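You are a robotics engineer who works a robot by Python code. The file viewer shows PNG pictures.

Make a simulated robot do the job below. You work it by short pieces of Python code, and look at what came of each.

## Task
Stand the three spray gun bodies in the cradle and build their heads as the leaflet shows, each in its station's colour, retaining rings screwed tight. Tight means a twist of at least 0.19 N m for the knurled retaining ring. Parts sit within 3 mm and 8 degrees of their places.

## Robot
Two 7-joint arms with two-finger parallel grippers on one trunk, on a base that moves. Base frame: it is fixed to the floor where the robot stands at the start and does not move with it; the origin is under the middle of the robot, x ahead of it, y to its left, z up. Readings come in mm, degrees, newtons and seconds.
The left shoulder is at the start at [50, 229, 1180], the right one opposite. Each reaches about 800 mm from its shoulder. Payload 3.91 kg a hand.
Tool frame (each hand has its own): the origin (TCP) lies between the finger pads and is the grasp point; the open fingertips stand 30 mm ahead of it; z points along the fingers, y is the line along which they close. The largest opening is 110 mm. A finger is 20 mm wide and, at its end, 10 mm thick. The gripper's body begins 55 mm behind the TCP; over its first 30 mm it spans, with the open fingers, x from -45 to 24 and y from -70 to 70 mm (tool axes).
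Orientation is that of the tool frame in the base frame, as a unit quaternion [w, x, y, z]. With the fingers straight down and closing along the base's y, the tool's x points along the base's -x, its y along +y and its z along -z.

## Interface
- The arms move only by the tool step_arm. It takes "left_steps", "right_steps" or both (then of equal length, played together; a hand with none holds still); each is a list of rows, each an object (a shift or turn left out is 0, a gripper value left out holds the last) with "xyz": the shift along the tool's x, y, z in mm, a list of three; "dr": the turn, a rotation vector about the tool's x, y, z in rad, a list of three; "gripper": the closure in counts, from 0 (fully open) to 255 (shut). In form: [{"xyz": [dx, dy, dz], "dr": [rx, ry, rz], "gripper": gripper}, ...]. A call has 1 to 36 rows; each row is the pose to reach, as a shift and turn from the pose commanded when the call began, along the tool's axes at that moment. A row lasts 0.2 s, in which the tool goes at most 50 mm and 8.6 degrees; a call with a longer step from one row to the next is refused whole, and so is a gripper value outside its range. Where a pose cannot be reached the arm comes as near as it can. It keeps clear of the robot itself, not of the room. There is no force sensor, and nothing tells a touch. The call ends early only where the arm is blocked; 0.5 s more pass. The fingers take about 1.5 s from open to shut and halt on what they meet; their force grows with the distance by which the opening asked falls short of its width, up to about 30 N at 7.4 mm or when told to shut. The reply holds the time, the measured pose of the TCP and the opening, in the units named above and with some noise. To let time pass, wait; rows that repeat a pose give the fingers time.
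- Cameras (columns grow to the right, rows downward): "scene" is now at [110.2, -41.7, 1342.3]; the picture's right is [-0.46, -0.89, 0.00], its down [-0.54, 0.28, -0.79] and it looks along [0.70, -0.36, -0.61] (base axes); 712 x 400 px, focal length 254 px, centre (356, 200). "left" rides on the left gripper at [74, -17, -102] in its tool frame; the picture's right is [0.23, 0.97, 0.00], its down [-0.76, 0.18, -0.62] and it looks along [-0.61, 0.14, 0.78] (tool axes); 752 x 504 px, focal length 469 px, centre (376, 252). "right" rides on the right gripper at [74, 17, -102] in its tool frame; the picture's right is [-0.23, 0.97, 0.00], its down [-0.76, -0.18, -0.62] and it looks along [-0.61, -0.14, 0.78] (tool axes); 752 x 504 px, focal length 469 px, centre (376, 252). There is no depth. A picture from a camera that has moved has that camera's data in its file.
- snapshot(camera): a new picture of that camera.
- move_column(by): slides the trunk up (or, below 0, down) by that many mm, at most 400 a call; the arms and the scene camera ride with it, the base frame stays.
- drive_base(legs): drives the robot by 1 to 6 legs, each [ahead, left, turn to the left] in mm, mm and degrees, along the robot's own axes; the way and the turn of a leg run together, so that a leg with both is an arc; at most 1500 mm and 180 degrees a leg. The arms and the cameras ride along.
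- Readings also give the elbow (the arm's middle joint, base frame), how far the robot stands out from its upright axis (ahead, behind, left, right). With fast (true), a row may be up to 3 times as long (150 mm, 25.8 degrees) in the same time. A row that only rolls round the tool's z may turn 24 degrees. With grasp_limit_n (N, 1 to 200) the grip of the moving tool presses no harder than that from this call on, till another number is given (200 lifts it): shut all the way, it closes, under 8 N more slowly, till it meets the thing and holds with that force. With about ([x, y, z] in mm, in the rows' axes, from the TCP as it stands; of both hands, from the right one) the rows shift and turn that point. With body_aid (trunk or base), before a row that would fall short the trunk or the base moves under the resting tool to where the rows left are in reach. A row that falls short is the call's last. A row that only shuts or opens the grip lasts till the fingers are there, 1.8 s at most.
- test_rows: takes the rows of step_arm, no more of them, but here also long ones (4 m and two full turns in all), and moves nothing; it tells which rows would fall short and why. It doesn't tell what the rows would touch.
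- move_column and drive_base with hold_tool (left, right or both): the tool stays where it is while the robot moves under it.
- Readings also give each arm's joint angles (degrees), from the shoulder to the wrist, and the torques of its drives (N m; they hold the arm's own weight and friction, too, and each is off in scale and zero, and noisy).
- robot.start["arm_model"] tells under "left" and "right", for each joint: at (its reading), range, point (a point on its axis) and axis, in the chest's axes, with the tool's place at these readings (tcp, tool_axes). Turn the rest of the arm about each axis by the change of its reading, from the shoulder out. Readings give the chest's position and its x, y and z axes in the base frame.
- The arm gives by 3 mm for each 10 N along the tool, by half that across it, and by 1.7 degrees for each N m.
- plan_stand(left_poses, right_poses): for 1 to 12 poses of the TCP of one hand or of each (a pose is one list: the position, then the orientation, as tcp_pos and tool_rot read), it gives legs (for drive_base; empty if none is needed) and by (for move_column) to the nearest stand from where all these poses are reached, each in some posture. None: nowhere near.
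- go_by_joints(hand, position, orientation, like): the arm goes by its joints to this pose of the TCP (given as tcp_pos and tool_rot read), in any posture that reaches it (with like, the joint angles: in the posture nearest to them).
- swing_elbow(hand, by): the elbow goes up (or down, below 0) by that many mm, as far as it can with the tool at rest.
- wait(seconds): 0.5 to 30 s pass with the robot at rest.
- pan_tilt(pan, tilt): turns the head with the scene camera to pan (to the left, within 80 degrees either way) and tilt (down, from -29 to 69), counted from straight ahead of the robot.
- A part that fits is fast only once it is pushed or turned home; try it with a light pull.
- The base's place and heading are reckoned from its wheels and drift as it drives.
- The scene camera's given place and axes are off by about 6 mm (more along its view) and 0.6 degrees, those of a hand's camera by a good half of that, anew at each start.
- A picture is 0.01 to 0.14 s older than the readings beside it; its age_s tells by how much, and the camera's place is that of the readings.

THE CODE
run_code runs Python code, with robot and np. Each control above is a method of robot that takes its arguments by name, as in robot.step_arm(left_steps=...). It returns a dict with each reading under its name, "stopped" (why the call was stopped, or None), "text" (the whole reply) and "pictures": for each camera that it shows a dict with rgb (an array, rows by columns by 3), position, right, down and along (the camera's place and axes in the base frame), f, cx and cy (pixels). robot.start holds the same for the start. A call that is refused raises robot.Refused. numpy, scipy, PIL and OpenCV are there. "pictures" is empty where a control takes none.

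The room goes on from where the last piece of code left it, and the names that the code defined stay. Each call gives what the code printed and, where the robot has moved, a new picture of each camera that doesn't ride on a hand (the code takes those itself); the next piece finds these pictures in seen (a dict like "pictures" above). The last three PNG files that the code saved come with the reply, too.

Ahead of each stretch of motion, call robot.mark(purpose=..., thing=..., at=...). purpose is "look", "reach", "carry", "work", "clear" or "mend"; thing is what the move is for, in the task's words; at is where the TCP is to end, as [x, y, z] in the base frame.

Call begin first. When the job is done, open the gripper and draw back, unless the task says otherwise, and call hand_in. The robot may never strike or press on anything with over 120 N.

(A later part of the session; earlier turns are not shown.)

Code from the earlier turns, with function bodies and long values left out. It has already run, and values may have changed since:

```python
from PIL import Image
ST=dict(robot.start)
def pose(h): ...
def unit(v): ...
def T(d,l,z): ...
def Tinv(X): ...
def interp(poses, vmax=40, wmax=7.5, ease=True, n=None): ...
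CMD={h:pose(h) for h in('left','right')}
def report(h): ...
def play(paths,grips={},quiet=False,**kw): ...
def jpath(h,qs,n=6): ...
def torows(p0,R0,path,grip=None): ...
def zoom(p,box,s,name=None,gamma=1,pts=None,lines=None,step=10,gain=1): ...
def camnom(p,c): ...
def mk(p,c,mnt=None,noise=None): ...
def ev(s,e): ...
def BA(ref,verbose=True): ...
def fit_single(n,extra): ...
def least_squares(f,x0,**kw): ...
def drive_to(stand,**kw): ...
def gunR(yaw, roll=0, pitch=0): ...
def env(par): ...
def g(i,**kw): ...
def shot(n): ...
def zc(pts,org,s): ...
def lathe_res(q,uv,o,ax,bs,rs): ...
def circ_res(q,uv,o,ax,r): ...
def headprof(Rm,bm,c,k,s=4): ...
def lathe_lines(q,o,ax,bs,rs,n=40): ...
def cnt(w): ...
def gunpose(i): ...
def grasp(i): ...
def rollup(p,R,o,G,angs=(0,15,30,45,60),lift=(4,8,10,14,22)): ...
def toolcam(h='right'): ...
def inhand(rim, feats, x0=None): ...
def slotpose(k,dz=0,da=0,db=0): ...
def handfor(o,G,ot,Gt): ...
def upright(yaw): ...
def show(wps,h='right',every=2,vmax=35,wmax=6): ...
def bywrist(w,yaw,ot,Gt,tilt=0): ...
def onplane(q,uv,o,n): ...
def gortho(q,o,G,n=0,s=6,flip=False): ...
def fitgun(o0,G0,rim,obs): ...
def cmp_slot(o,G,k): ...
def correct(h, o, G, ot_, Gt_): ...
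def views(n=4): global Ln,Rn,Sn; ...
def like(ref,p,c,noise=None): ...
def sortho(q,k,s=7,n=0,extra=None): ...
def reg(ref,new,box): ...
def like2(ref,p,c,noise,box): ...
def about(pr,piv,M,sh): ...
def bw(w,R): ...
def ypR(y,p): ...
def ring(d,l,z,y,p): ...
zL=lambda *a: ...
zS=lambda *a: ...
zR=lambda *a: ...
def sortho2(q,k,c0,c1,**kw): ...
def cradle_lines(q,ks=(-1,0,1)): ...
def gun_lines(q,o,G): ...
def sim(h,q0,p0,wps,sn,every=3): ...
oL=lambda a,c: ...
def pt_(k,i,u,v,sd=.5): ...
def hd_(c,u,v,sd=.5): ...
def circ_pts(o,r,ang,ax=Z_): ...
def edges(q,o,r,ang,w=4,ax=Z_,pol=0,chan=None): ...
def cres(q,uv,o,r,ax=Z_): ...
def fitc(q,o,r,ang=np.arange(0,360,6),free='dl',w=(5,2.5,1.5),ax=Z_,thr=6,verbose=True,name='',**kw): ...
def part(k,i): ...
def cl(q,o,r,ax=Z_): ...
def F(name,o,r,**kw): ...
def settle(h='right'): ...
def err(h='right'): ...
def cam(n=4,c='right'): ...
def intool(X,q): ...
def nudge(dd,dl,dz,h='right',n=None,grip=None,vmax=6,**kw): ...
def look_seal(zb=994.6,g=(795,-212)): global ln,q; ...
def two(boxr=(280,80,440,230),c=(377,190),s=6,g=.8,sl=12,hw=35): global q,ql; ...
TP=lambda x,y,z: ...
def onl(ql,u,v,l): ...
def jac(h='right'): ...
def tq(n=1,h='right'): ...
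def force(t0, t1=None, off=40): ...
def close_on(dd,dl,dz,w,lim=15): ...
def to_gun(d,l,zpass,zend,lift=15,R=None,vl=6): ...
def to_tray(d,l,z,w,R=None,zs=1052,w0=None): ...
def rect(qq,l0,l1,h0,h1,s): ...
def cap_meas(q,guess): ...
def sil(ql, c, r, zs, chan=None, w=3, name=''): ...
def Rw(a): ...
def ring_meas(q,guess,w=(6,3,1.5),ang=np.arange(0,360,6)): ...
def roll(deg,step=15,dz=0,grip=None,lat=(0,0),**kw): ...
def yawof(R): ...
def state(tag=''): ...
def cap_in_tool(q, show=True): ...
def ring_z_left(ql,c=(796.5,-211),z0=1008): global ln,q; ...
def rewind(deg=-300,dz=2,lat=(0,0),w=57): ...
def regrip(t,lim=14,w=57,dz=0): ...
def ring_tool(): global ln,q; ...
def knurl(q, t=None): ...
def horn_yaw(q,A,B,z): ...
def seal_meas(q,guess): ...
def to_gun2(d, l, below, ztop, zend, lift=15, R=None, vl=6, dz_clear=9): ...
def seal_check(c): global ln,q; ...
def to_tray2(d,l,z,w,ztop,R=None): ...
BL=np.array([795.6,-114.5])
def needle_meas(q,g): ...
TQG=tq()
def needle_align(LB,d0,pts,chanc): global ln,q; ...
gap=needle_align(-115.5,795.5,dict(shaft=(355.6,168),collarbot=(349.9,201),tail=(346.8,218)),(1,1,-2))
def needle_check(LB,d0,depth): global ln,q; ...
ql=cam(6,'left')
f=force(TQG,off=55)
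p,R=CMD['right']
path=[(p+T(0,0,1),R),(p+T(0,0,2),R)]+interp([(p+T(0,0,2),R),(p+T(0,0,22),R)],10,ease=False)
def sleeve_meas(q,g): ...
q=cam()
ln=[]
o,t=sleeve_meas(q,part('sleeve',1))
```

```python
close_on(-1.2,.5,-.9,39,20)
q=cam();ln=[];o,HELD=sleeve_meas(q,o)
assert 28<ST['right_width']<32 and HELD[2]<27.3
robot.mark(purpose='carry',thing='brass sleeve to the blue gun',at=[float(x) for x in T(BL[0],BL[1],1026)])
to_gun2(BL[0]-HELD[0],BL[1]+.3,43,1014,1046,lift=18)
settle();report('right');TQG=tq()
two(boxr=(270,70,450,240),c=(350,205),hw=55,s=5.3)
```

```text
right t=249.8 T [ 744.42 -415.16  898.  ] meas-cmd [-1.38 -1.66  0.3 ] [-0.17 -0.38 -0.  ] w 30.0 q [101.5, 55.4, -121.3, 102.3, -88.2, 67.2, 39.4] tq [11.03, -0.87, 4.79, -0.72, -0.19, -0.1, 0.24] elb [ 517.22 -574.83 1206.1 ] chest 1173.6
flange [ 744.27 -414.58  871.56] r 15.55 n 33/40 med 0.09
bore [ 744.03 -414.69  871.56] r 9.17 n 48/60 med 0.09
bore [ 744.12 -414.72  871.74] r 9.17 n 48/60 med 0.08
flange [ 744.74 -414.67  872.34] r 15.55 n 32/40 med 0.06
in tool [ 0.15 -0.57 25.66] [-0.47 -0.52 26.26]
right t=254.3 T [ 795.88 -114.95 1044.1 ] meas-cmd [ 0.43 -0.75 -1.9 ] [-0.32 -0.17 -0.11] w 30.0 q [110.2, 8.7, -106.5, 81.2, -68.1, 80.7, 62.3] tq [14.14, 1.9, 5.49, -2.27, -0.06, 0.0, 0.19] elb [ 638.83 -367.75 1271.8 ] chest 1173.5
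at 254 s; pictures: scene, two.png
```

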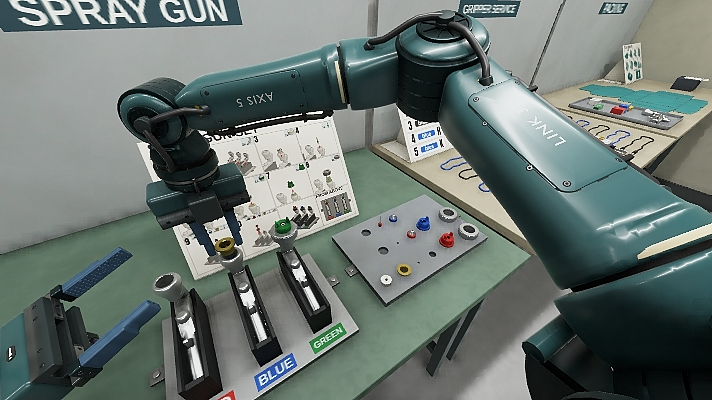

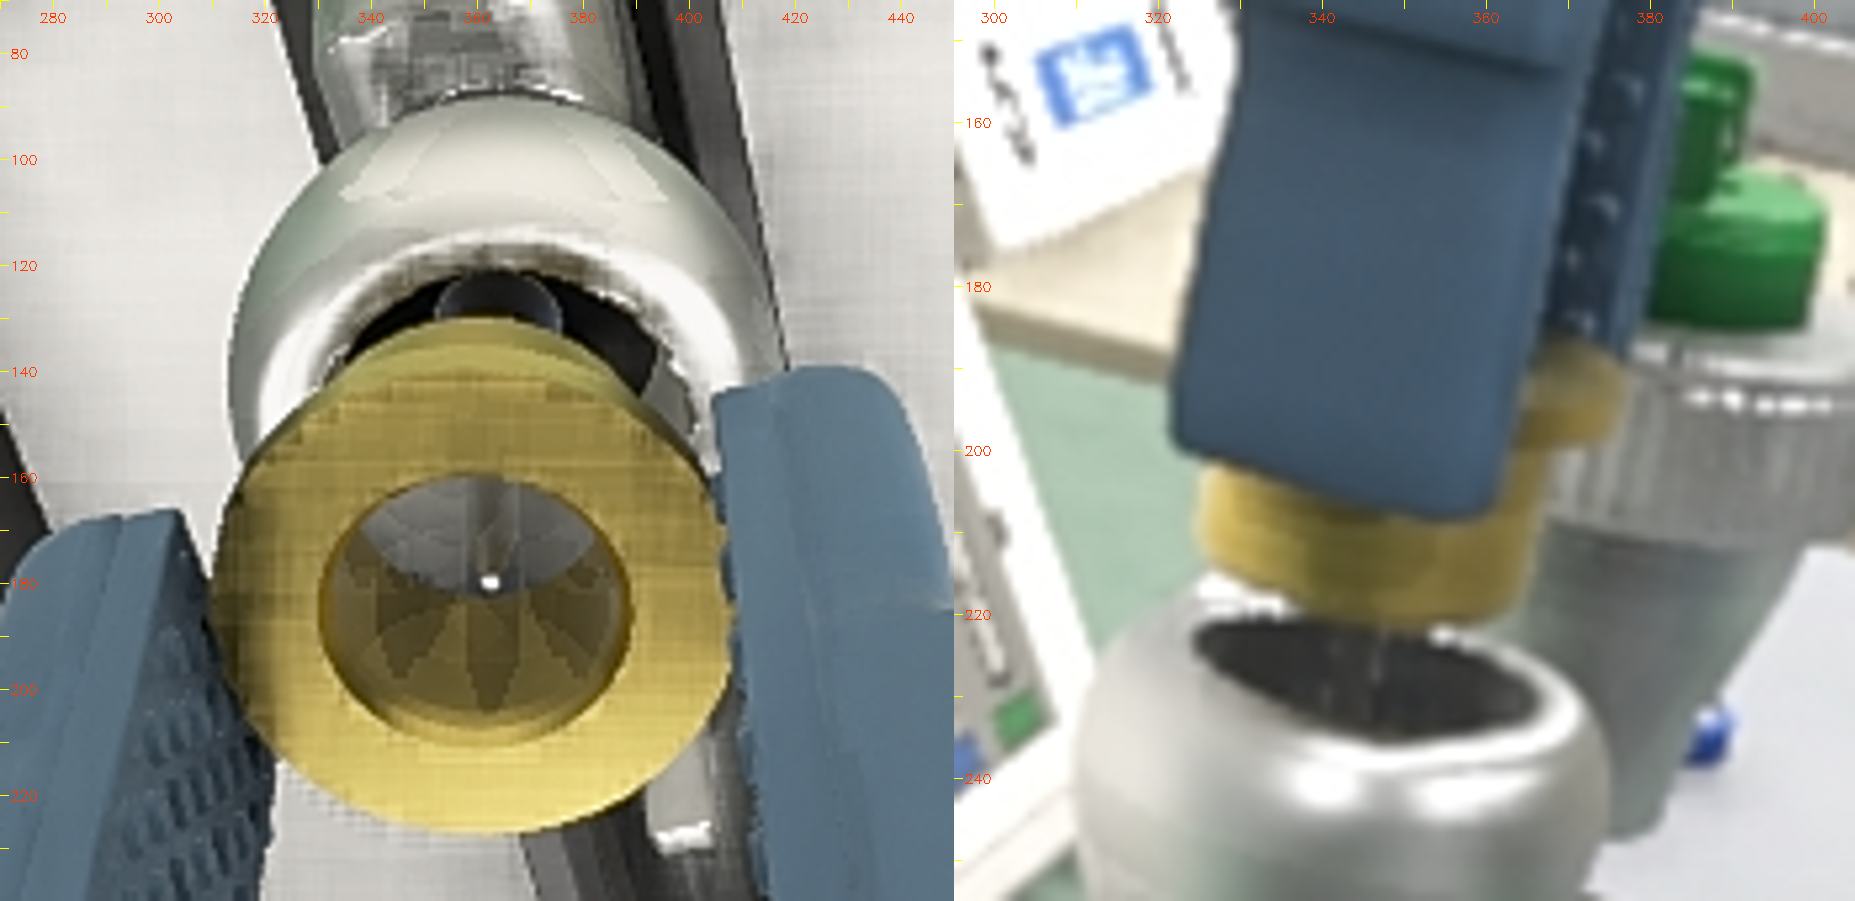

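```python
def sleeve_align(LB,d0,zs0=1002):
    global q,ln
    qR=q;p,R=qR['tcp'];ln=[];fl=p+R@HELD
    o,r=F('flange',fl,15.55,free='dl',ang=np.r_[-50:50:5,130:230:5],w=(2.5,1.5))
    b0,_=F('bore0',T(*Tinv(o)[:2],994.6),12.42,free='dl',pol=1,ang=np.r_[-50:80:3],w=(7,4,2.5,1.5));ln.pop()
    dl=Tinv(b0-o)[1];lr=ln;ln=[]
    q=ql;bl,_=F('bore L',T(d0,LB,994.4),12.3,free='dz',pol=1,w=(3,2,1.5),ang=np.r_[0:200:5,320:360:5])
    ds=sil(ql,(d0,LB-dl),11.3,np.arange(zs0+1.5,zs0+6,1.),chan=(-1,-1,2),name='sleeve')
    sb,_=F('sleeve bot L',T(ds,LB-dl,zs0),10.8,free='z',chan=(-1,-1,1),ang=np.r_[40:150:4],w=(5,3,1.5))
    zoom(q,(305,170,385,250),10,'l.png',lines=ln);q=qR;ln=lr
    gap=(sb-bl)[2];u=unit(qR['position']-b0)
    b,_=F('bore',b0+(o[2]-17-gap-b0[2])*u/u[2],12.42,free='dl',pol=1,ang=np.r_[-50:80:3],w=(2.5,1.5))
    print('gap',gap,'need R',Tinv(b-o),'need L d',Tinv(bl)[0]-ds)
    zoom(q,(290,90,430,230),6,'r.png',lines=ln);return gap
gap=sleeve_align(-115.5,795.7)
```

```text
flange [ 796.04 -114.56 1018.43] r 15.55 n 34/40 med 0.08
bore0 [ 796.69 -115.87  994.6 ] r 12.42 n 33/44 med 0.17
bore L [ 795.82 -115.5   994.3 ] r 12.30 n 35/48 med 0.16
sleeve d 797.61 r 11.30 [1.89 1.86 1.91 1.94 1.94]
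sleeve bot L [ 797.61 -114.18 1001.13] r 10.80 n 10/28 med 0.43
bore [ 796.71 -115.89  994.61] r 12.42 n 32/44 med 0.16
gap 6.82851986511514 need R [  0.67  -1.33 -23.83] need L d -1.7893305196640767
at 254 s; pictures: l.png, r.png
```

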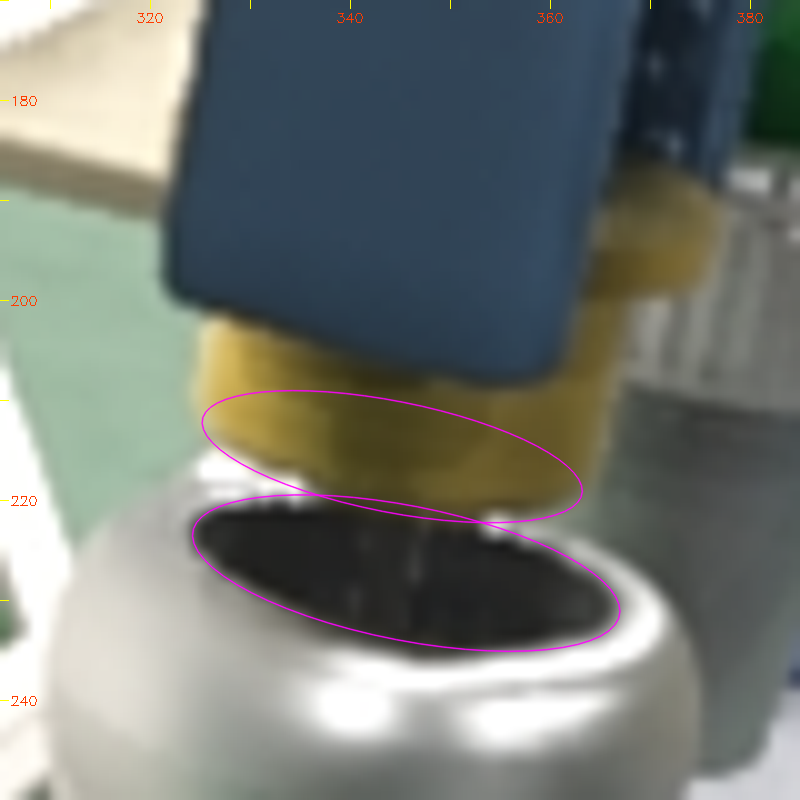

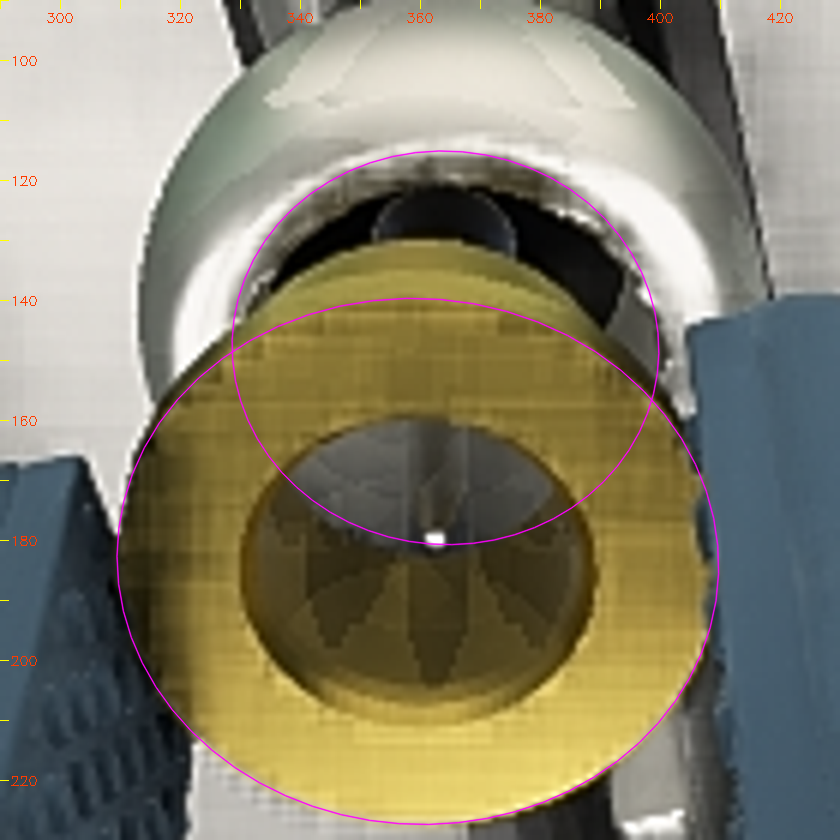

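```python
def gam(q,g=.3):
    z=dict(q);z['rgb']=(255*(np.clip(q['rgb']/255.,.06,1))**g).astype(np.float32);z.pop('_f',None);return z
qR=q;p,R=q['tcp'];o=p+R@HELD
q=gam(qR);ln=[]
b,_=F('bore',T(794.4,-115.7,994.6),12.42,free='dl',pol=1,ang=np.r_[-35:75:3],w=(2.5,1.5));q=qR
print('need',Tinv(b-o))
zoom(q,(300,100,420,170),8,'r.png',lines=ln,gamma=.7)
```

```text
bore [ 794.73 -115.75  994.6 ] r 12.42 n 29/37 med 0.08
need [ -1.38  -1.22 -23.83]
at 254 s; pictures: r.png
```

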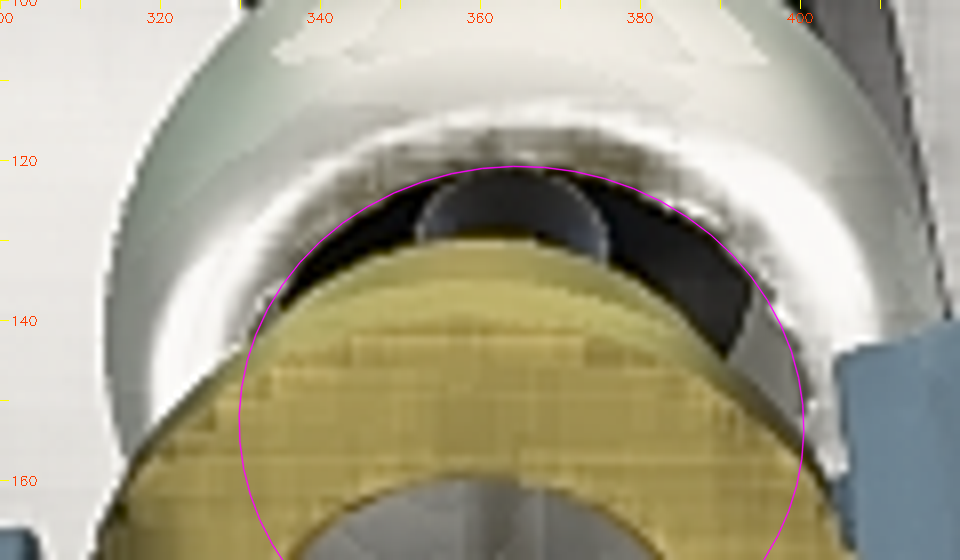

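```python
p,R=CMD['right']
play({'right':interp([(p,R),(p+T(-1.3,-1.0,-3.5),R),(p+T(-1.3,-1.0,-10.5),R)],3.3,ease=False)},quiet=True);report('right');f=force(TQG);print(f)
if f[2]<3:
    nudge(0,0,-8,n=2);report('right');print(force(TQG))
two(boxr=(270,70,450,240),c=(348,215),hw=50,s=5.3)
```

```text
right t=255.3 T [ 793.37 -116.87 1033.7 ] meas-cmd [-0.78 -1.67 -1.8 ] [-0.32 -0.17 -0.11] w 30.0 q [109.4, 9.1, -107.1, 82.2, -68.9, 79.7, 62.8] tq [13.66, 2.77, 5.11, -2.15, -0.2, -0.07, 0.23] elb [ 642.66 -370.56 1270.2 ] chest 1173.5
[-0.6  0.1  1.3]
right t=256.2 T [ 793.04 -115.29 1025.  ] meas-cmd [-1.11 -0.09 -2.5 ] [-0.19 -0.26 -0.11] w 30.0 q [108.7, 9.1, -107.6, 82.7, -69.7, 78.7, 63.3] tq [13.46, 1.89, 5.16, -2.08, 0.19, 0.2, 0.16] elb [ 641.12 -368.87 1269.5 ] chest 1173.5
[1.2 0.4 0.7]
at 256 s; pictures: scene, two.png
```

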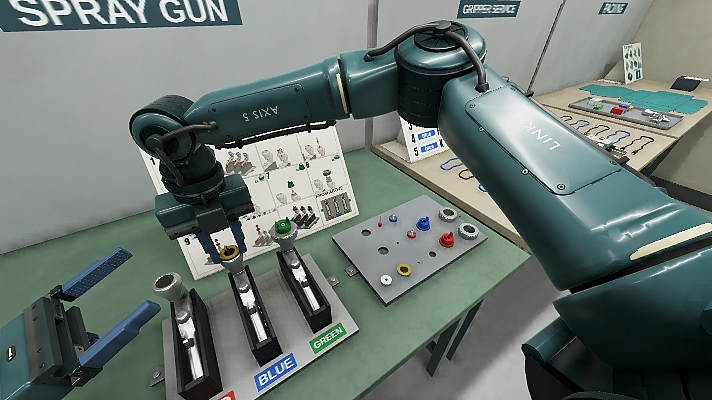

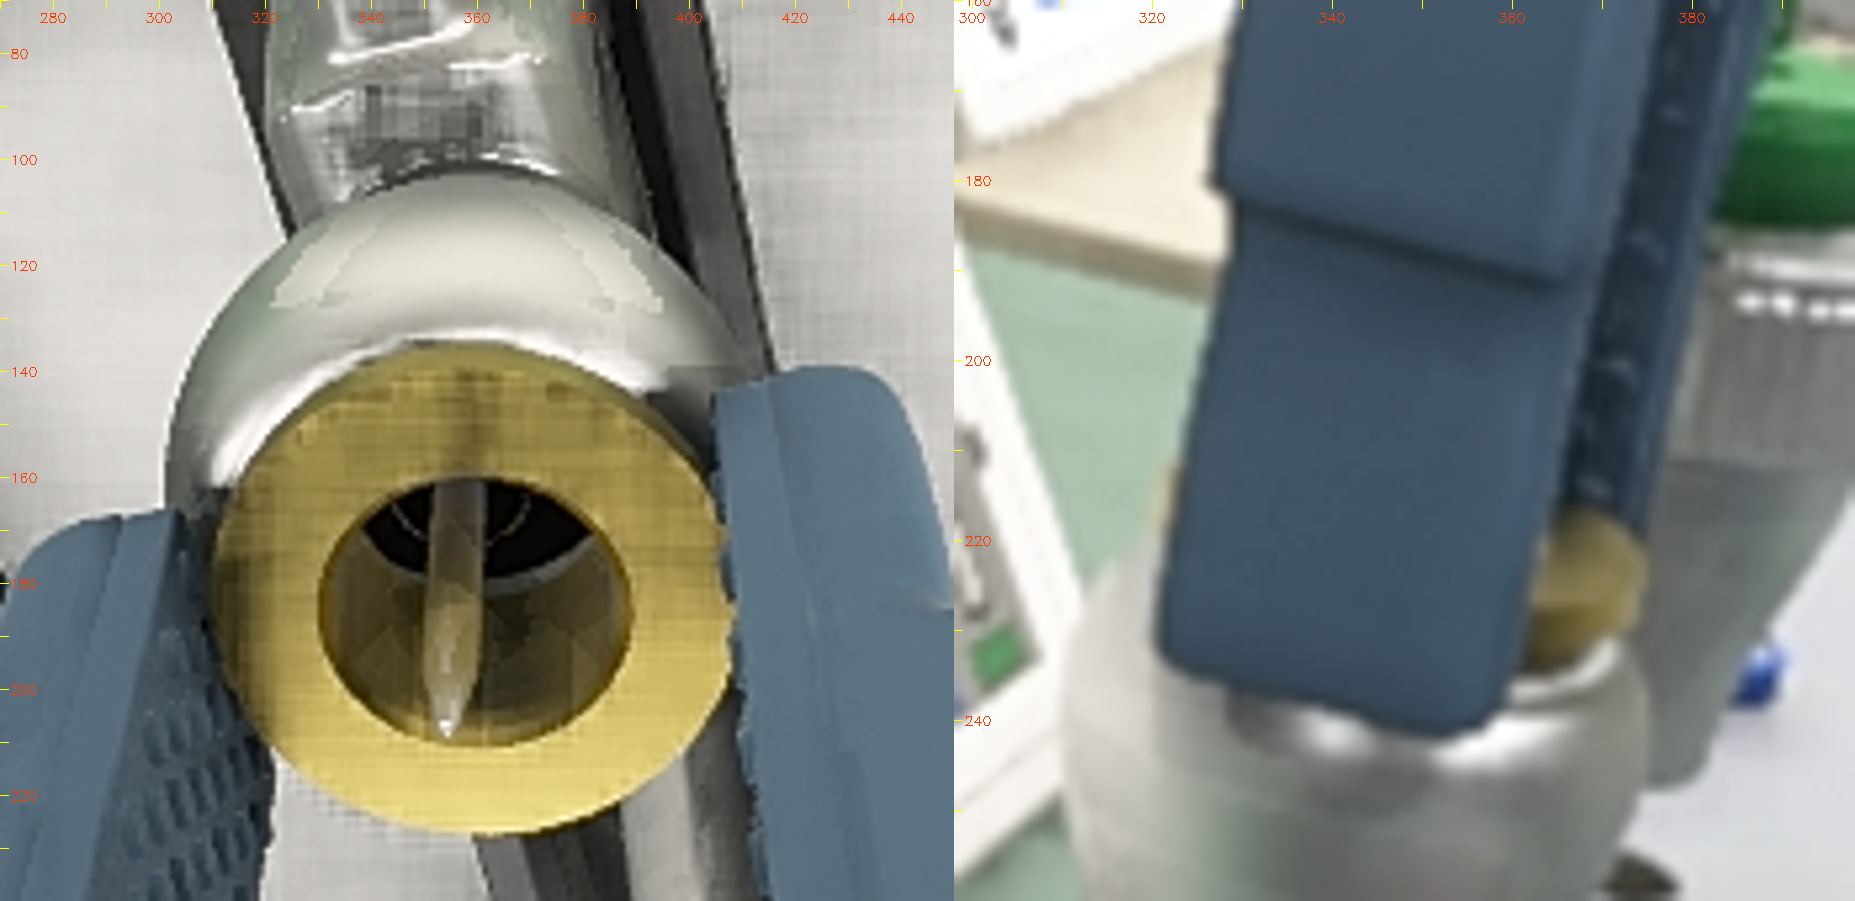

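```python
robot.mark(purpose='clear',thing='brass sleeve in the blue gun',at=[float(x) for x in pose('right')[0]])
play({'right':[CMD['right']]},{'right':cnt(39)},quiet=True)
robot.mark(purpose='reach',thing='blue nozzle',at=[float(x) for x in T(818.5,-505.1,898)])
to_tray2(818.7,-503.5,898.8,30,1014)
settle();report('right')
def nozzle_meas(q,g,ang=np.r_[0:360:6]):
    oc,rc=F('cone base',g,9.08,free='dl',chan=(-1,-1,0),w=(7,3,1.5),ang=ang)
    oc,rc=F('cone base',oc,9.08,free='dlz',chan=(-1,-1,0),w=(2,1.5),ang=ang)
    t=intool(oc,q);print('in tool',t);return oc,t
q=cam();ql=cam(6,'left');ln=[];oc,t=nozzle_meas(q,T(818.5,-505.1,874.8))
a=zoom(q,(280,100,450,260),5.6,lines=ln[1:],gamma=.8);b=zoom(ql,(305,180,385,260),11.2)
Image.fromarray(np.hstack([a[:896],b[:896]])).save('two.png')
```

```text
right t=261.3 T [ 820.41 -505.01  898.  ] meas-cmd [ 1.71 -1.51 -0.8 ] [-0.09 -0.13 -0.11] w 30.7 q [96.5, 50.3, -117.5, 73.8, -79.3, 69.6, 15.1] tq [13.88, -0.25, 5.07, -1.51, -0.05, -0.03, 0.2] elb [ 542.12 -559.91 1189.4 ] chest 1173.3
cone base [ 819.22 -505.55  874.8 ] r 9.08 n 59/60 med 0.09
cone base [ 818.46 -505.35  873.44] r 9.08 n 58/60 med 0.04
in tool [-2.01  0.3  24.55]
at 261 s; pictures: scene, two.png
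```

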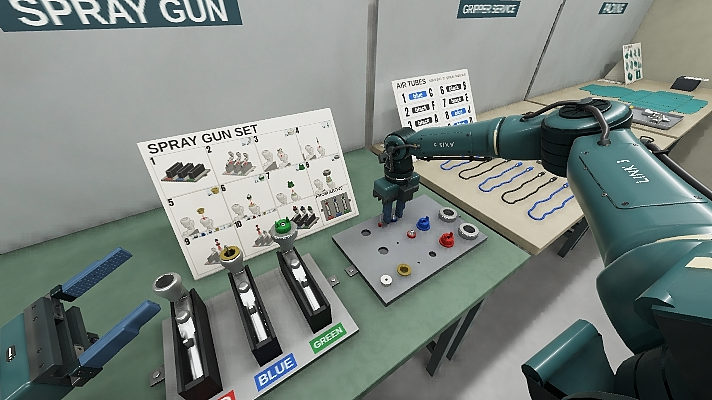

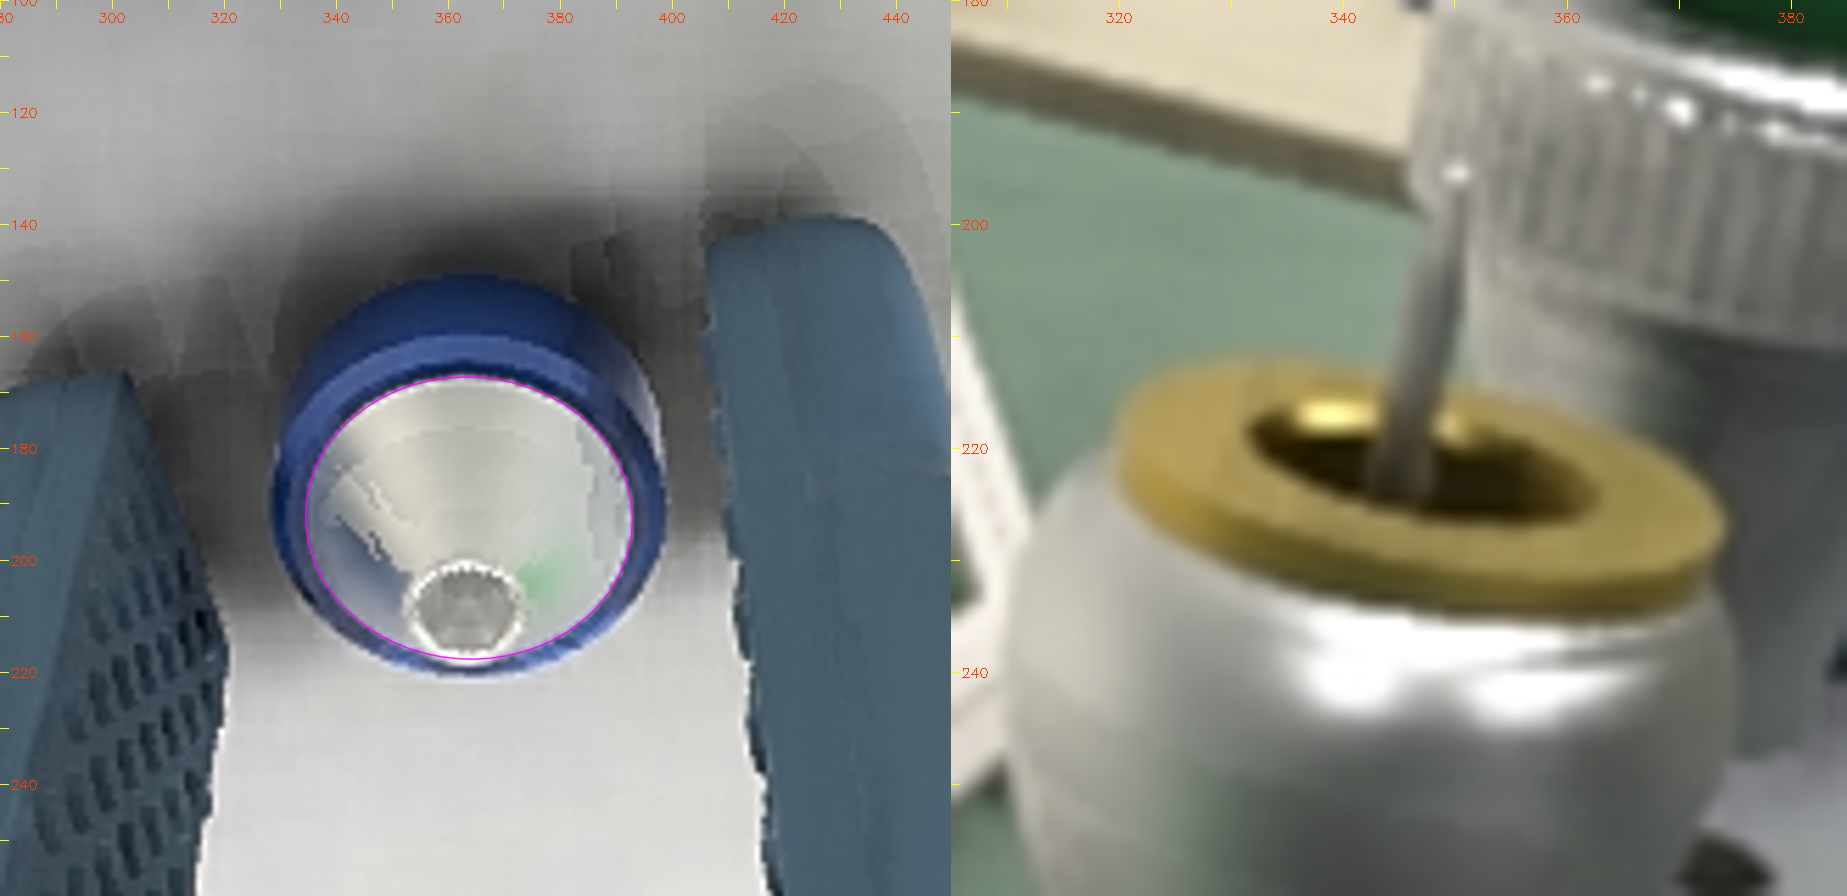

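```python
close_on(-1.5,-.5,-1.1,30,20)
q=cam();ln=[];oc,HELD=nozzle_meas(q,oc,np.r_[-70:70:5,110:250:5])
assert 20<ST['right_width']<23
robot.mark(purpose='carry',thing='blue nozzle to the blue gun',at=[float(x) for x in T(BL[0],BL[1],1030)])
to_gun2(795.0-HELD[0],-114.8,42,1014,1060,lift=13)
settle();report('right');TQG=tq()
two(boxr=(270,70,450,240),c=(350,195),hw=55,s=5.3)
```

```text
right t=262.3 T [ 818.13 -504.85  898.1 ] meas-cmd [ 0.93 -0.85  0.4 ] [-0.09 -0.13 -0.11] w 21.1 q [96.5, 50.6, -117.5, 74.2, -79.4, 69.5, 15.3] tq [13.36, -0.15, 5.27, -1.34, -0.09, -0.12, 0.2] elb [ 540.72 -561.66 1185.3 ] chest 1173.3
cone base [ 817.08 -504.36  873.44] r 9.08 n 50/56 med 0.08
cone base [ 817.75 -504.51  874.61] r 9.08 n 49/56 med 0.03
in tool [-0.44 -0.37 23.49]
right t=266.8 T [ 795.19 -114.77 1059.  ] meas-cmd [-0.26  0.03 -2.  ] [-0.09 -0.13 -0.11] w 21.1 q [111.1, 9.0, -105.3, 81.1, -67.5, 82.2, 62.3] tq [14.7, 2.82, 5.35, -2.51, -0.05, 0.01, 0.18] elb [ 640.28 -367.36 1281.7 ] chest 1176.4
at 267 s; pictures: scene, two.png
```

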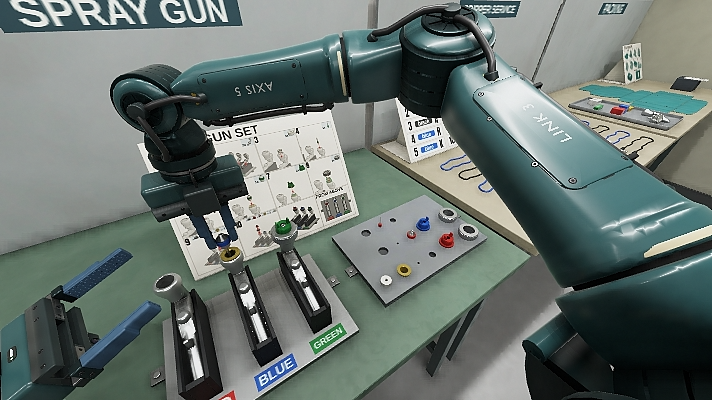

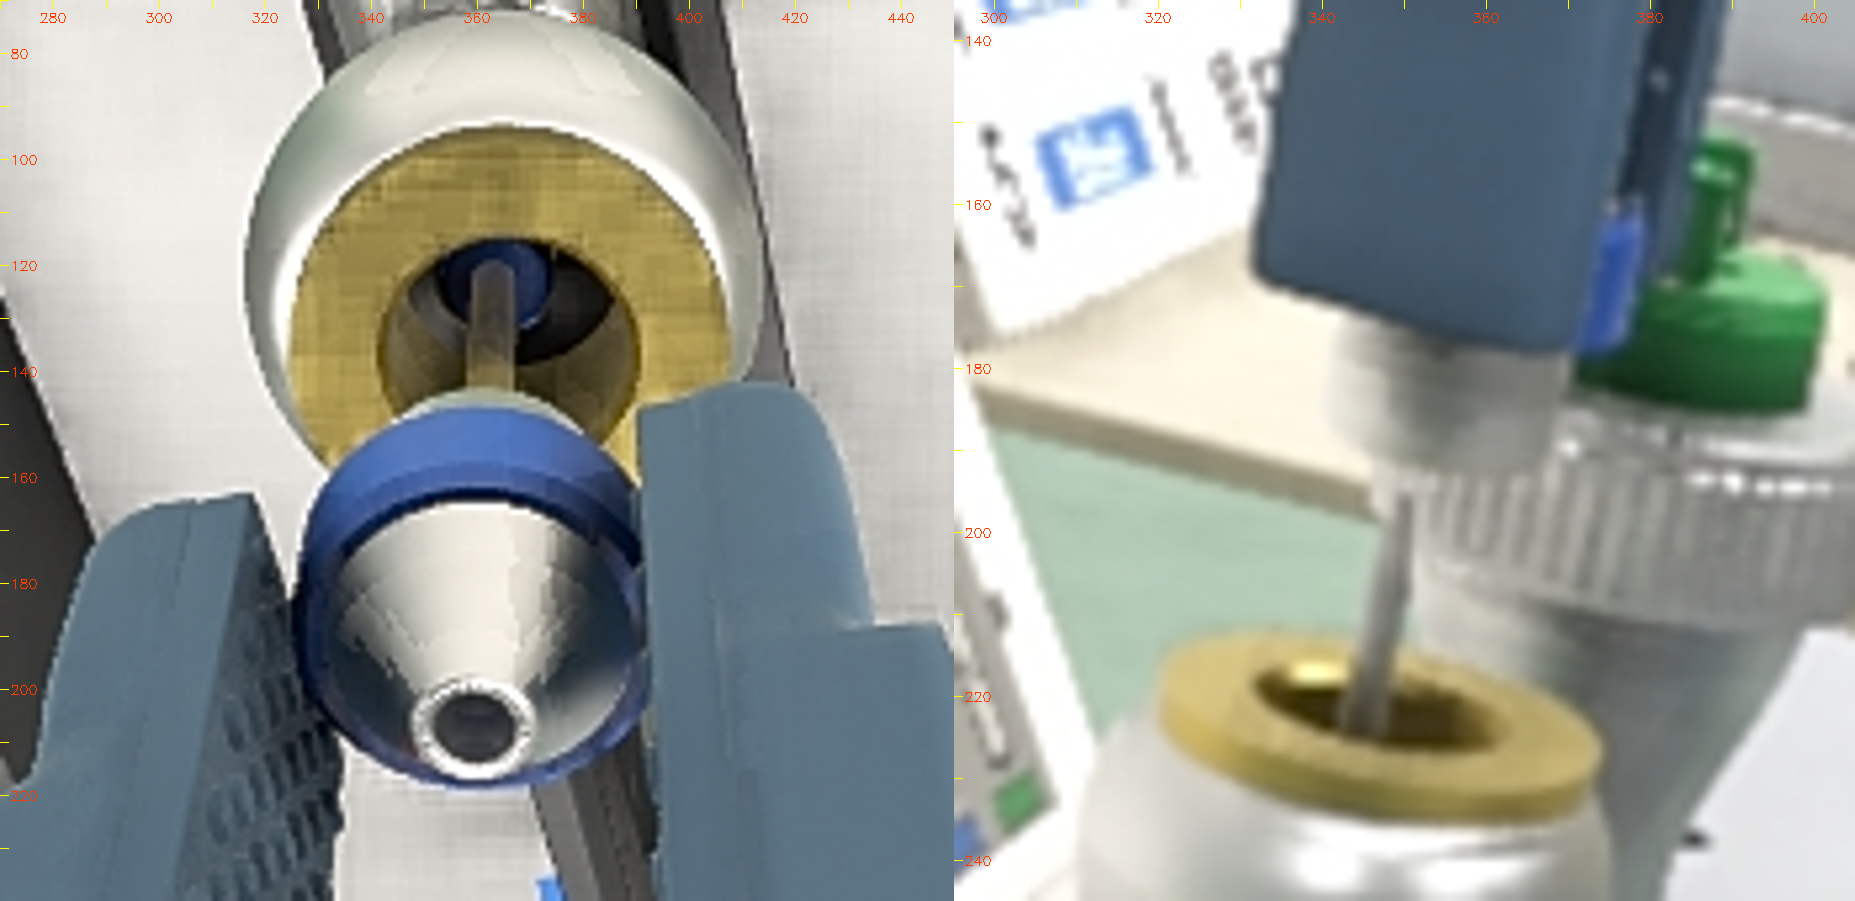

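```python
def nozzle_align(LB,d0,edgeL,edgeR,zc=1028):
    global q,ln
    qR=q;ln=[];p,R=q['tcp'];cp=p+R@HELD
    oc,rc=F('cone base',cp,9.08,free='dl',chan=(-1,-1,0),w=(2.5,1.5),ang=np.r_[-70:70:5])
    sb,rs=F('sleeve bore',T(*Tinv(cp)[:2],997.6),9.2,free='dl',ang=np.r_[-90:120:4],chan=(1,1,0),w=(7,4,2.5,1.5))
    print('need (reading z)',Tinv(sb-cp),'gap',(cp-sb)[2]);dl=Tinv(sb-cp)[1]
    zoom(q,(300,85,420,225),6,'r.png',lines=ln);ln=[]
    q=ql
    f1,_=F('flange top',T(d0,LB,997.6),15.55,free='dz',ang=np.r_[190:350:5],chan=(-1,-1,2),w=(3,2,1.5))
    f2,_=F('flange bot',T(d0,LB,995),15.55,free='dz',ang=np.r_[0:180:5],chan=(-1,-1,2),w=(3,2,1.5),thr=2)
    a=Tinv(onl(ql,*edgeL,LB-dl));b=Tinv(onl(ql,*edgeR,LB-dl));ds=(a[0]+b[0])/2;print('stub',a,b,ds,'need L d',(Tinv(f1)[0]+Tinv(f2)[0])/2-ds)
    ln.append(cl(q,T(ds,LB-dl,zc),11));ln.append(cl(q,T(ds,LB-dl,zc-9),8.2))
    zoom(q,(310,155,390,245),10,'l.png',lines=ln);q=qR
nozzle_align(-115.8,795,(341.2,180),(369.5,184))
```

```text
cone base [ 794.81 -114.42 1035.51] r 9.08 n 23/28 med 0.04
sleeve bore [ 794.55 -115.69  997.6 ] r 9.20 n 47/53 med 0.14
need (reading z) [ -0.24  -1.25 -37.91] gap 37.91049495198183
flange top [ 795.4  -115.8   997.68] r 15.55 n 31/32 med 0.08
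flange bot [ 795.58 -115.8   995.16] r 15.55 n 27/36 med 0.11
stub [ 802.85 -114.55 1020.35] [ 787.01 -114.55 1022.  ] 794.9261085588728 need L d 0.565506010913623
at 267 s; pictures: r.png, l.png
```

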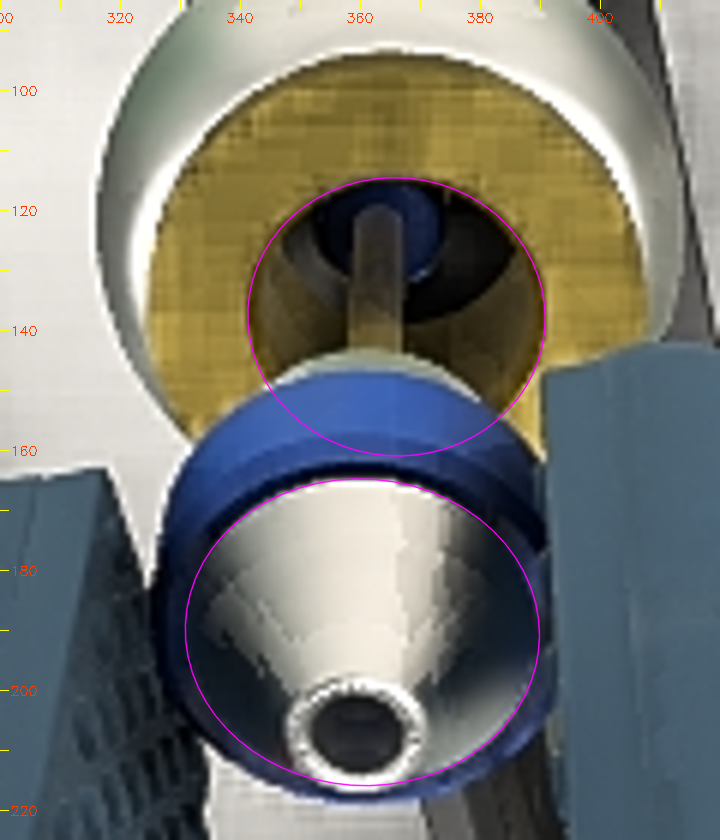

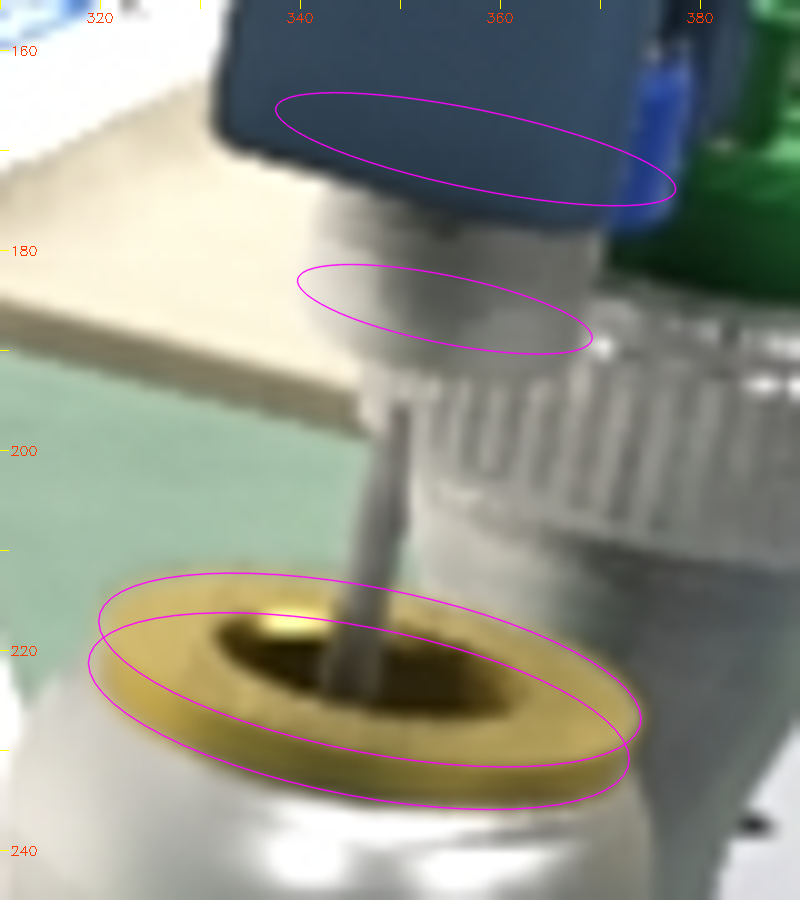

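```python
p,R=CMD['right']
path=interp([(p,R),(p+T(.35,-1.0,-7),R),(p+T(.35,-1.0,-15),R)],5.5,ease=False)+interp([(p+T(.35,-1.0,-15),R),(p+T(.35,-1.0,-22.5),R)],2.6,ease=False)
play({'right':path},quiet=True);report('right');f=force(TQG);print(f)
if f[2]<3:
    nudge(0,0,-7.5,n=3);report('right');print(force(TQG))
two(boxr=(270,70,450,240),c=(348,215),hw=50,s=5.3)
```

```text
right t=268.3 T [ 794.48 -116.7  1038.6 ] meas-cmd [-1.32 -0.9   0.1 ] [-0.09 -0.13 -0.11] w 21.1 q [109.3, 9.4, -106.6, 82.2, -69.2, 80.1, 62.8] tq [13.74, 1.73, 5.19, -2.07, -0.09, 0.0, 0.22] elb [ 641.49 -373.92 1270.7 ] chest 1176.5
[ 0.1 -0.2  1.6]
right t=269.3 T [ 794.74 -117.77 1030.3 ] meas-cmd [-1.05 -1.97 -0.7 ] [-0.08 -0.24 -0.11] w 21.1 q [108.6, 9.3, -107.0, 82.4, -69.8, 79.3, 63.0] tq [13.94, 2.01, 5.32, -2.31, -0.07, 0.03, 0.18] elb [ 644.92 -372.53 1266.7 ] chest 1176.4
[ 0.1 -0.1  0.8]
at 269 s; pictures: scene, two.png
```

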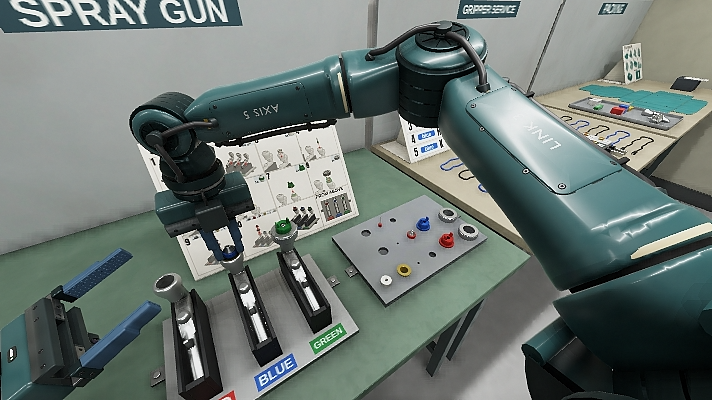

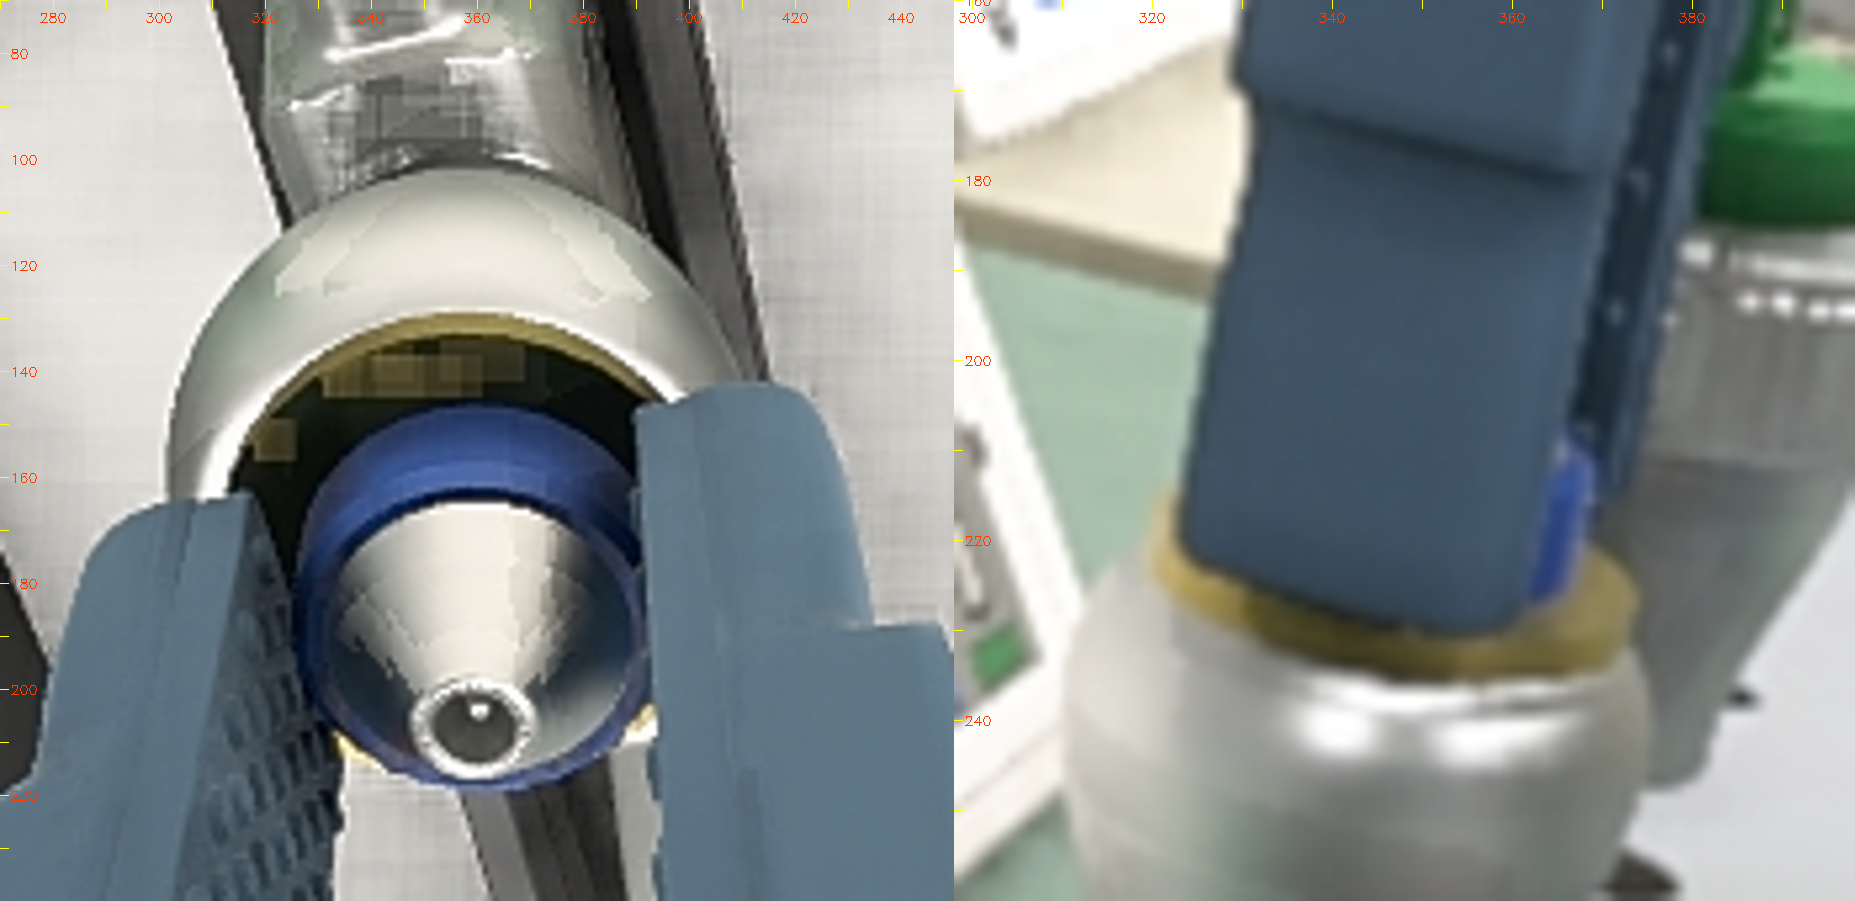

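```python
robot.mark(purpose='work',thing='blue nozzle, pressed home',at=[float(x) for x in T(795,-116,1029)])
nudge(0,0,-2.3,n=2);print(force(TQG))
robot.mark(purpose='clear',thing='blue nozzle',at=[float(x) for x in T(795,-116,1050)])
p,R=CMD['right']
play({'right':[(p+T(0,0,1.5),R),(p+T(0,0,3),R)]},{'right':cnt(37)},quiet=True)
robot.mark(purpose='reach',thing='blue air cap',at=[float(x) for x in T(755.7,-556.1,902)])
to_tray2(755.9,-554.8,926,37,1015)
settle();report('right')
q=cam();ql=cam(6,'left');ln=[]
a=zoom(q,(290,75,440,215),6.4,gamma=.7);b=zoom(ql,(305,175,385,255),11.2)
Image.fromarray(np.hstack([a[:896],b[:896]])).save('two.png')
```

```text
[-0.6 -0.6  5.4]
right t=274.9 T [ 755.22 -554.64  925.1 ] meas-cmd [-0.68  0.16 -0.9 ] [-0.21 -0.15 -0.  ] w 37.1 q [101.7, 65.5, -117.6, 86.1, -84.0, 73.4, 13.1] tq [10.98, -1.22, 5.73, -1.19, -0.05, -0.01, 0.2] elb [ 471.34 -600.99 1200.4 ] chest 1178.8
at 275 s; pictures: scene, two.png
```

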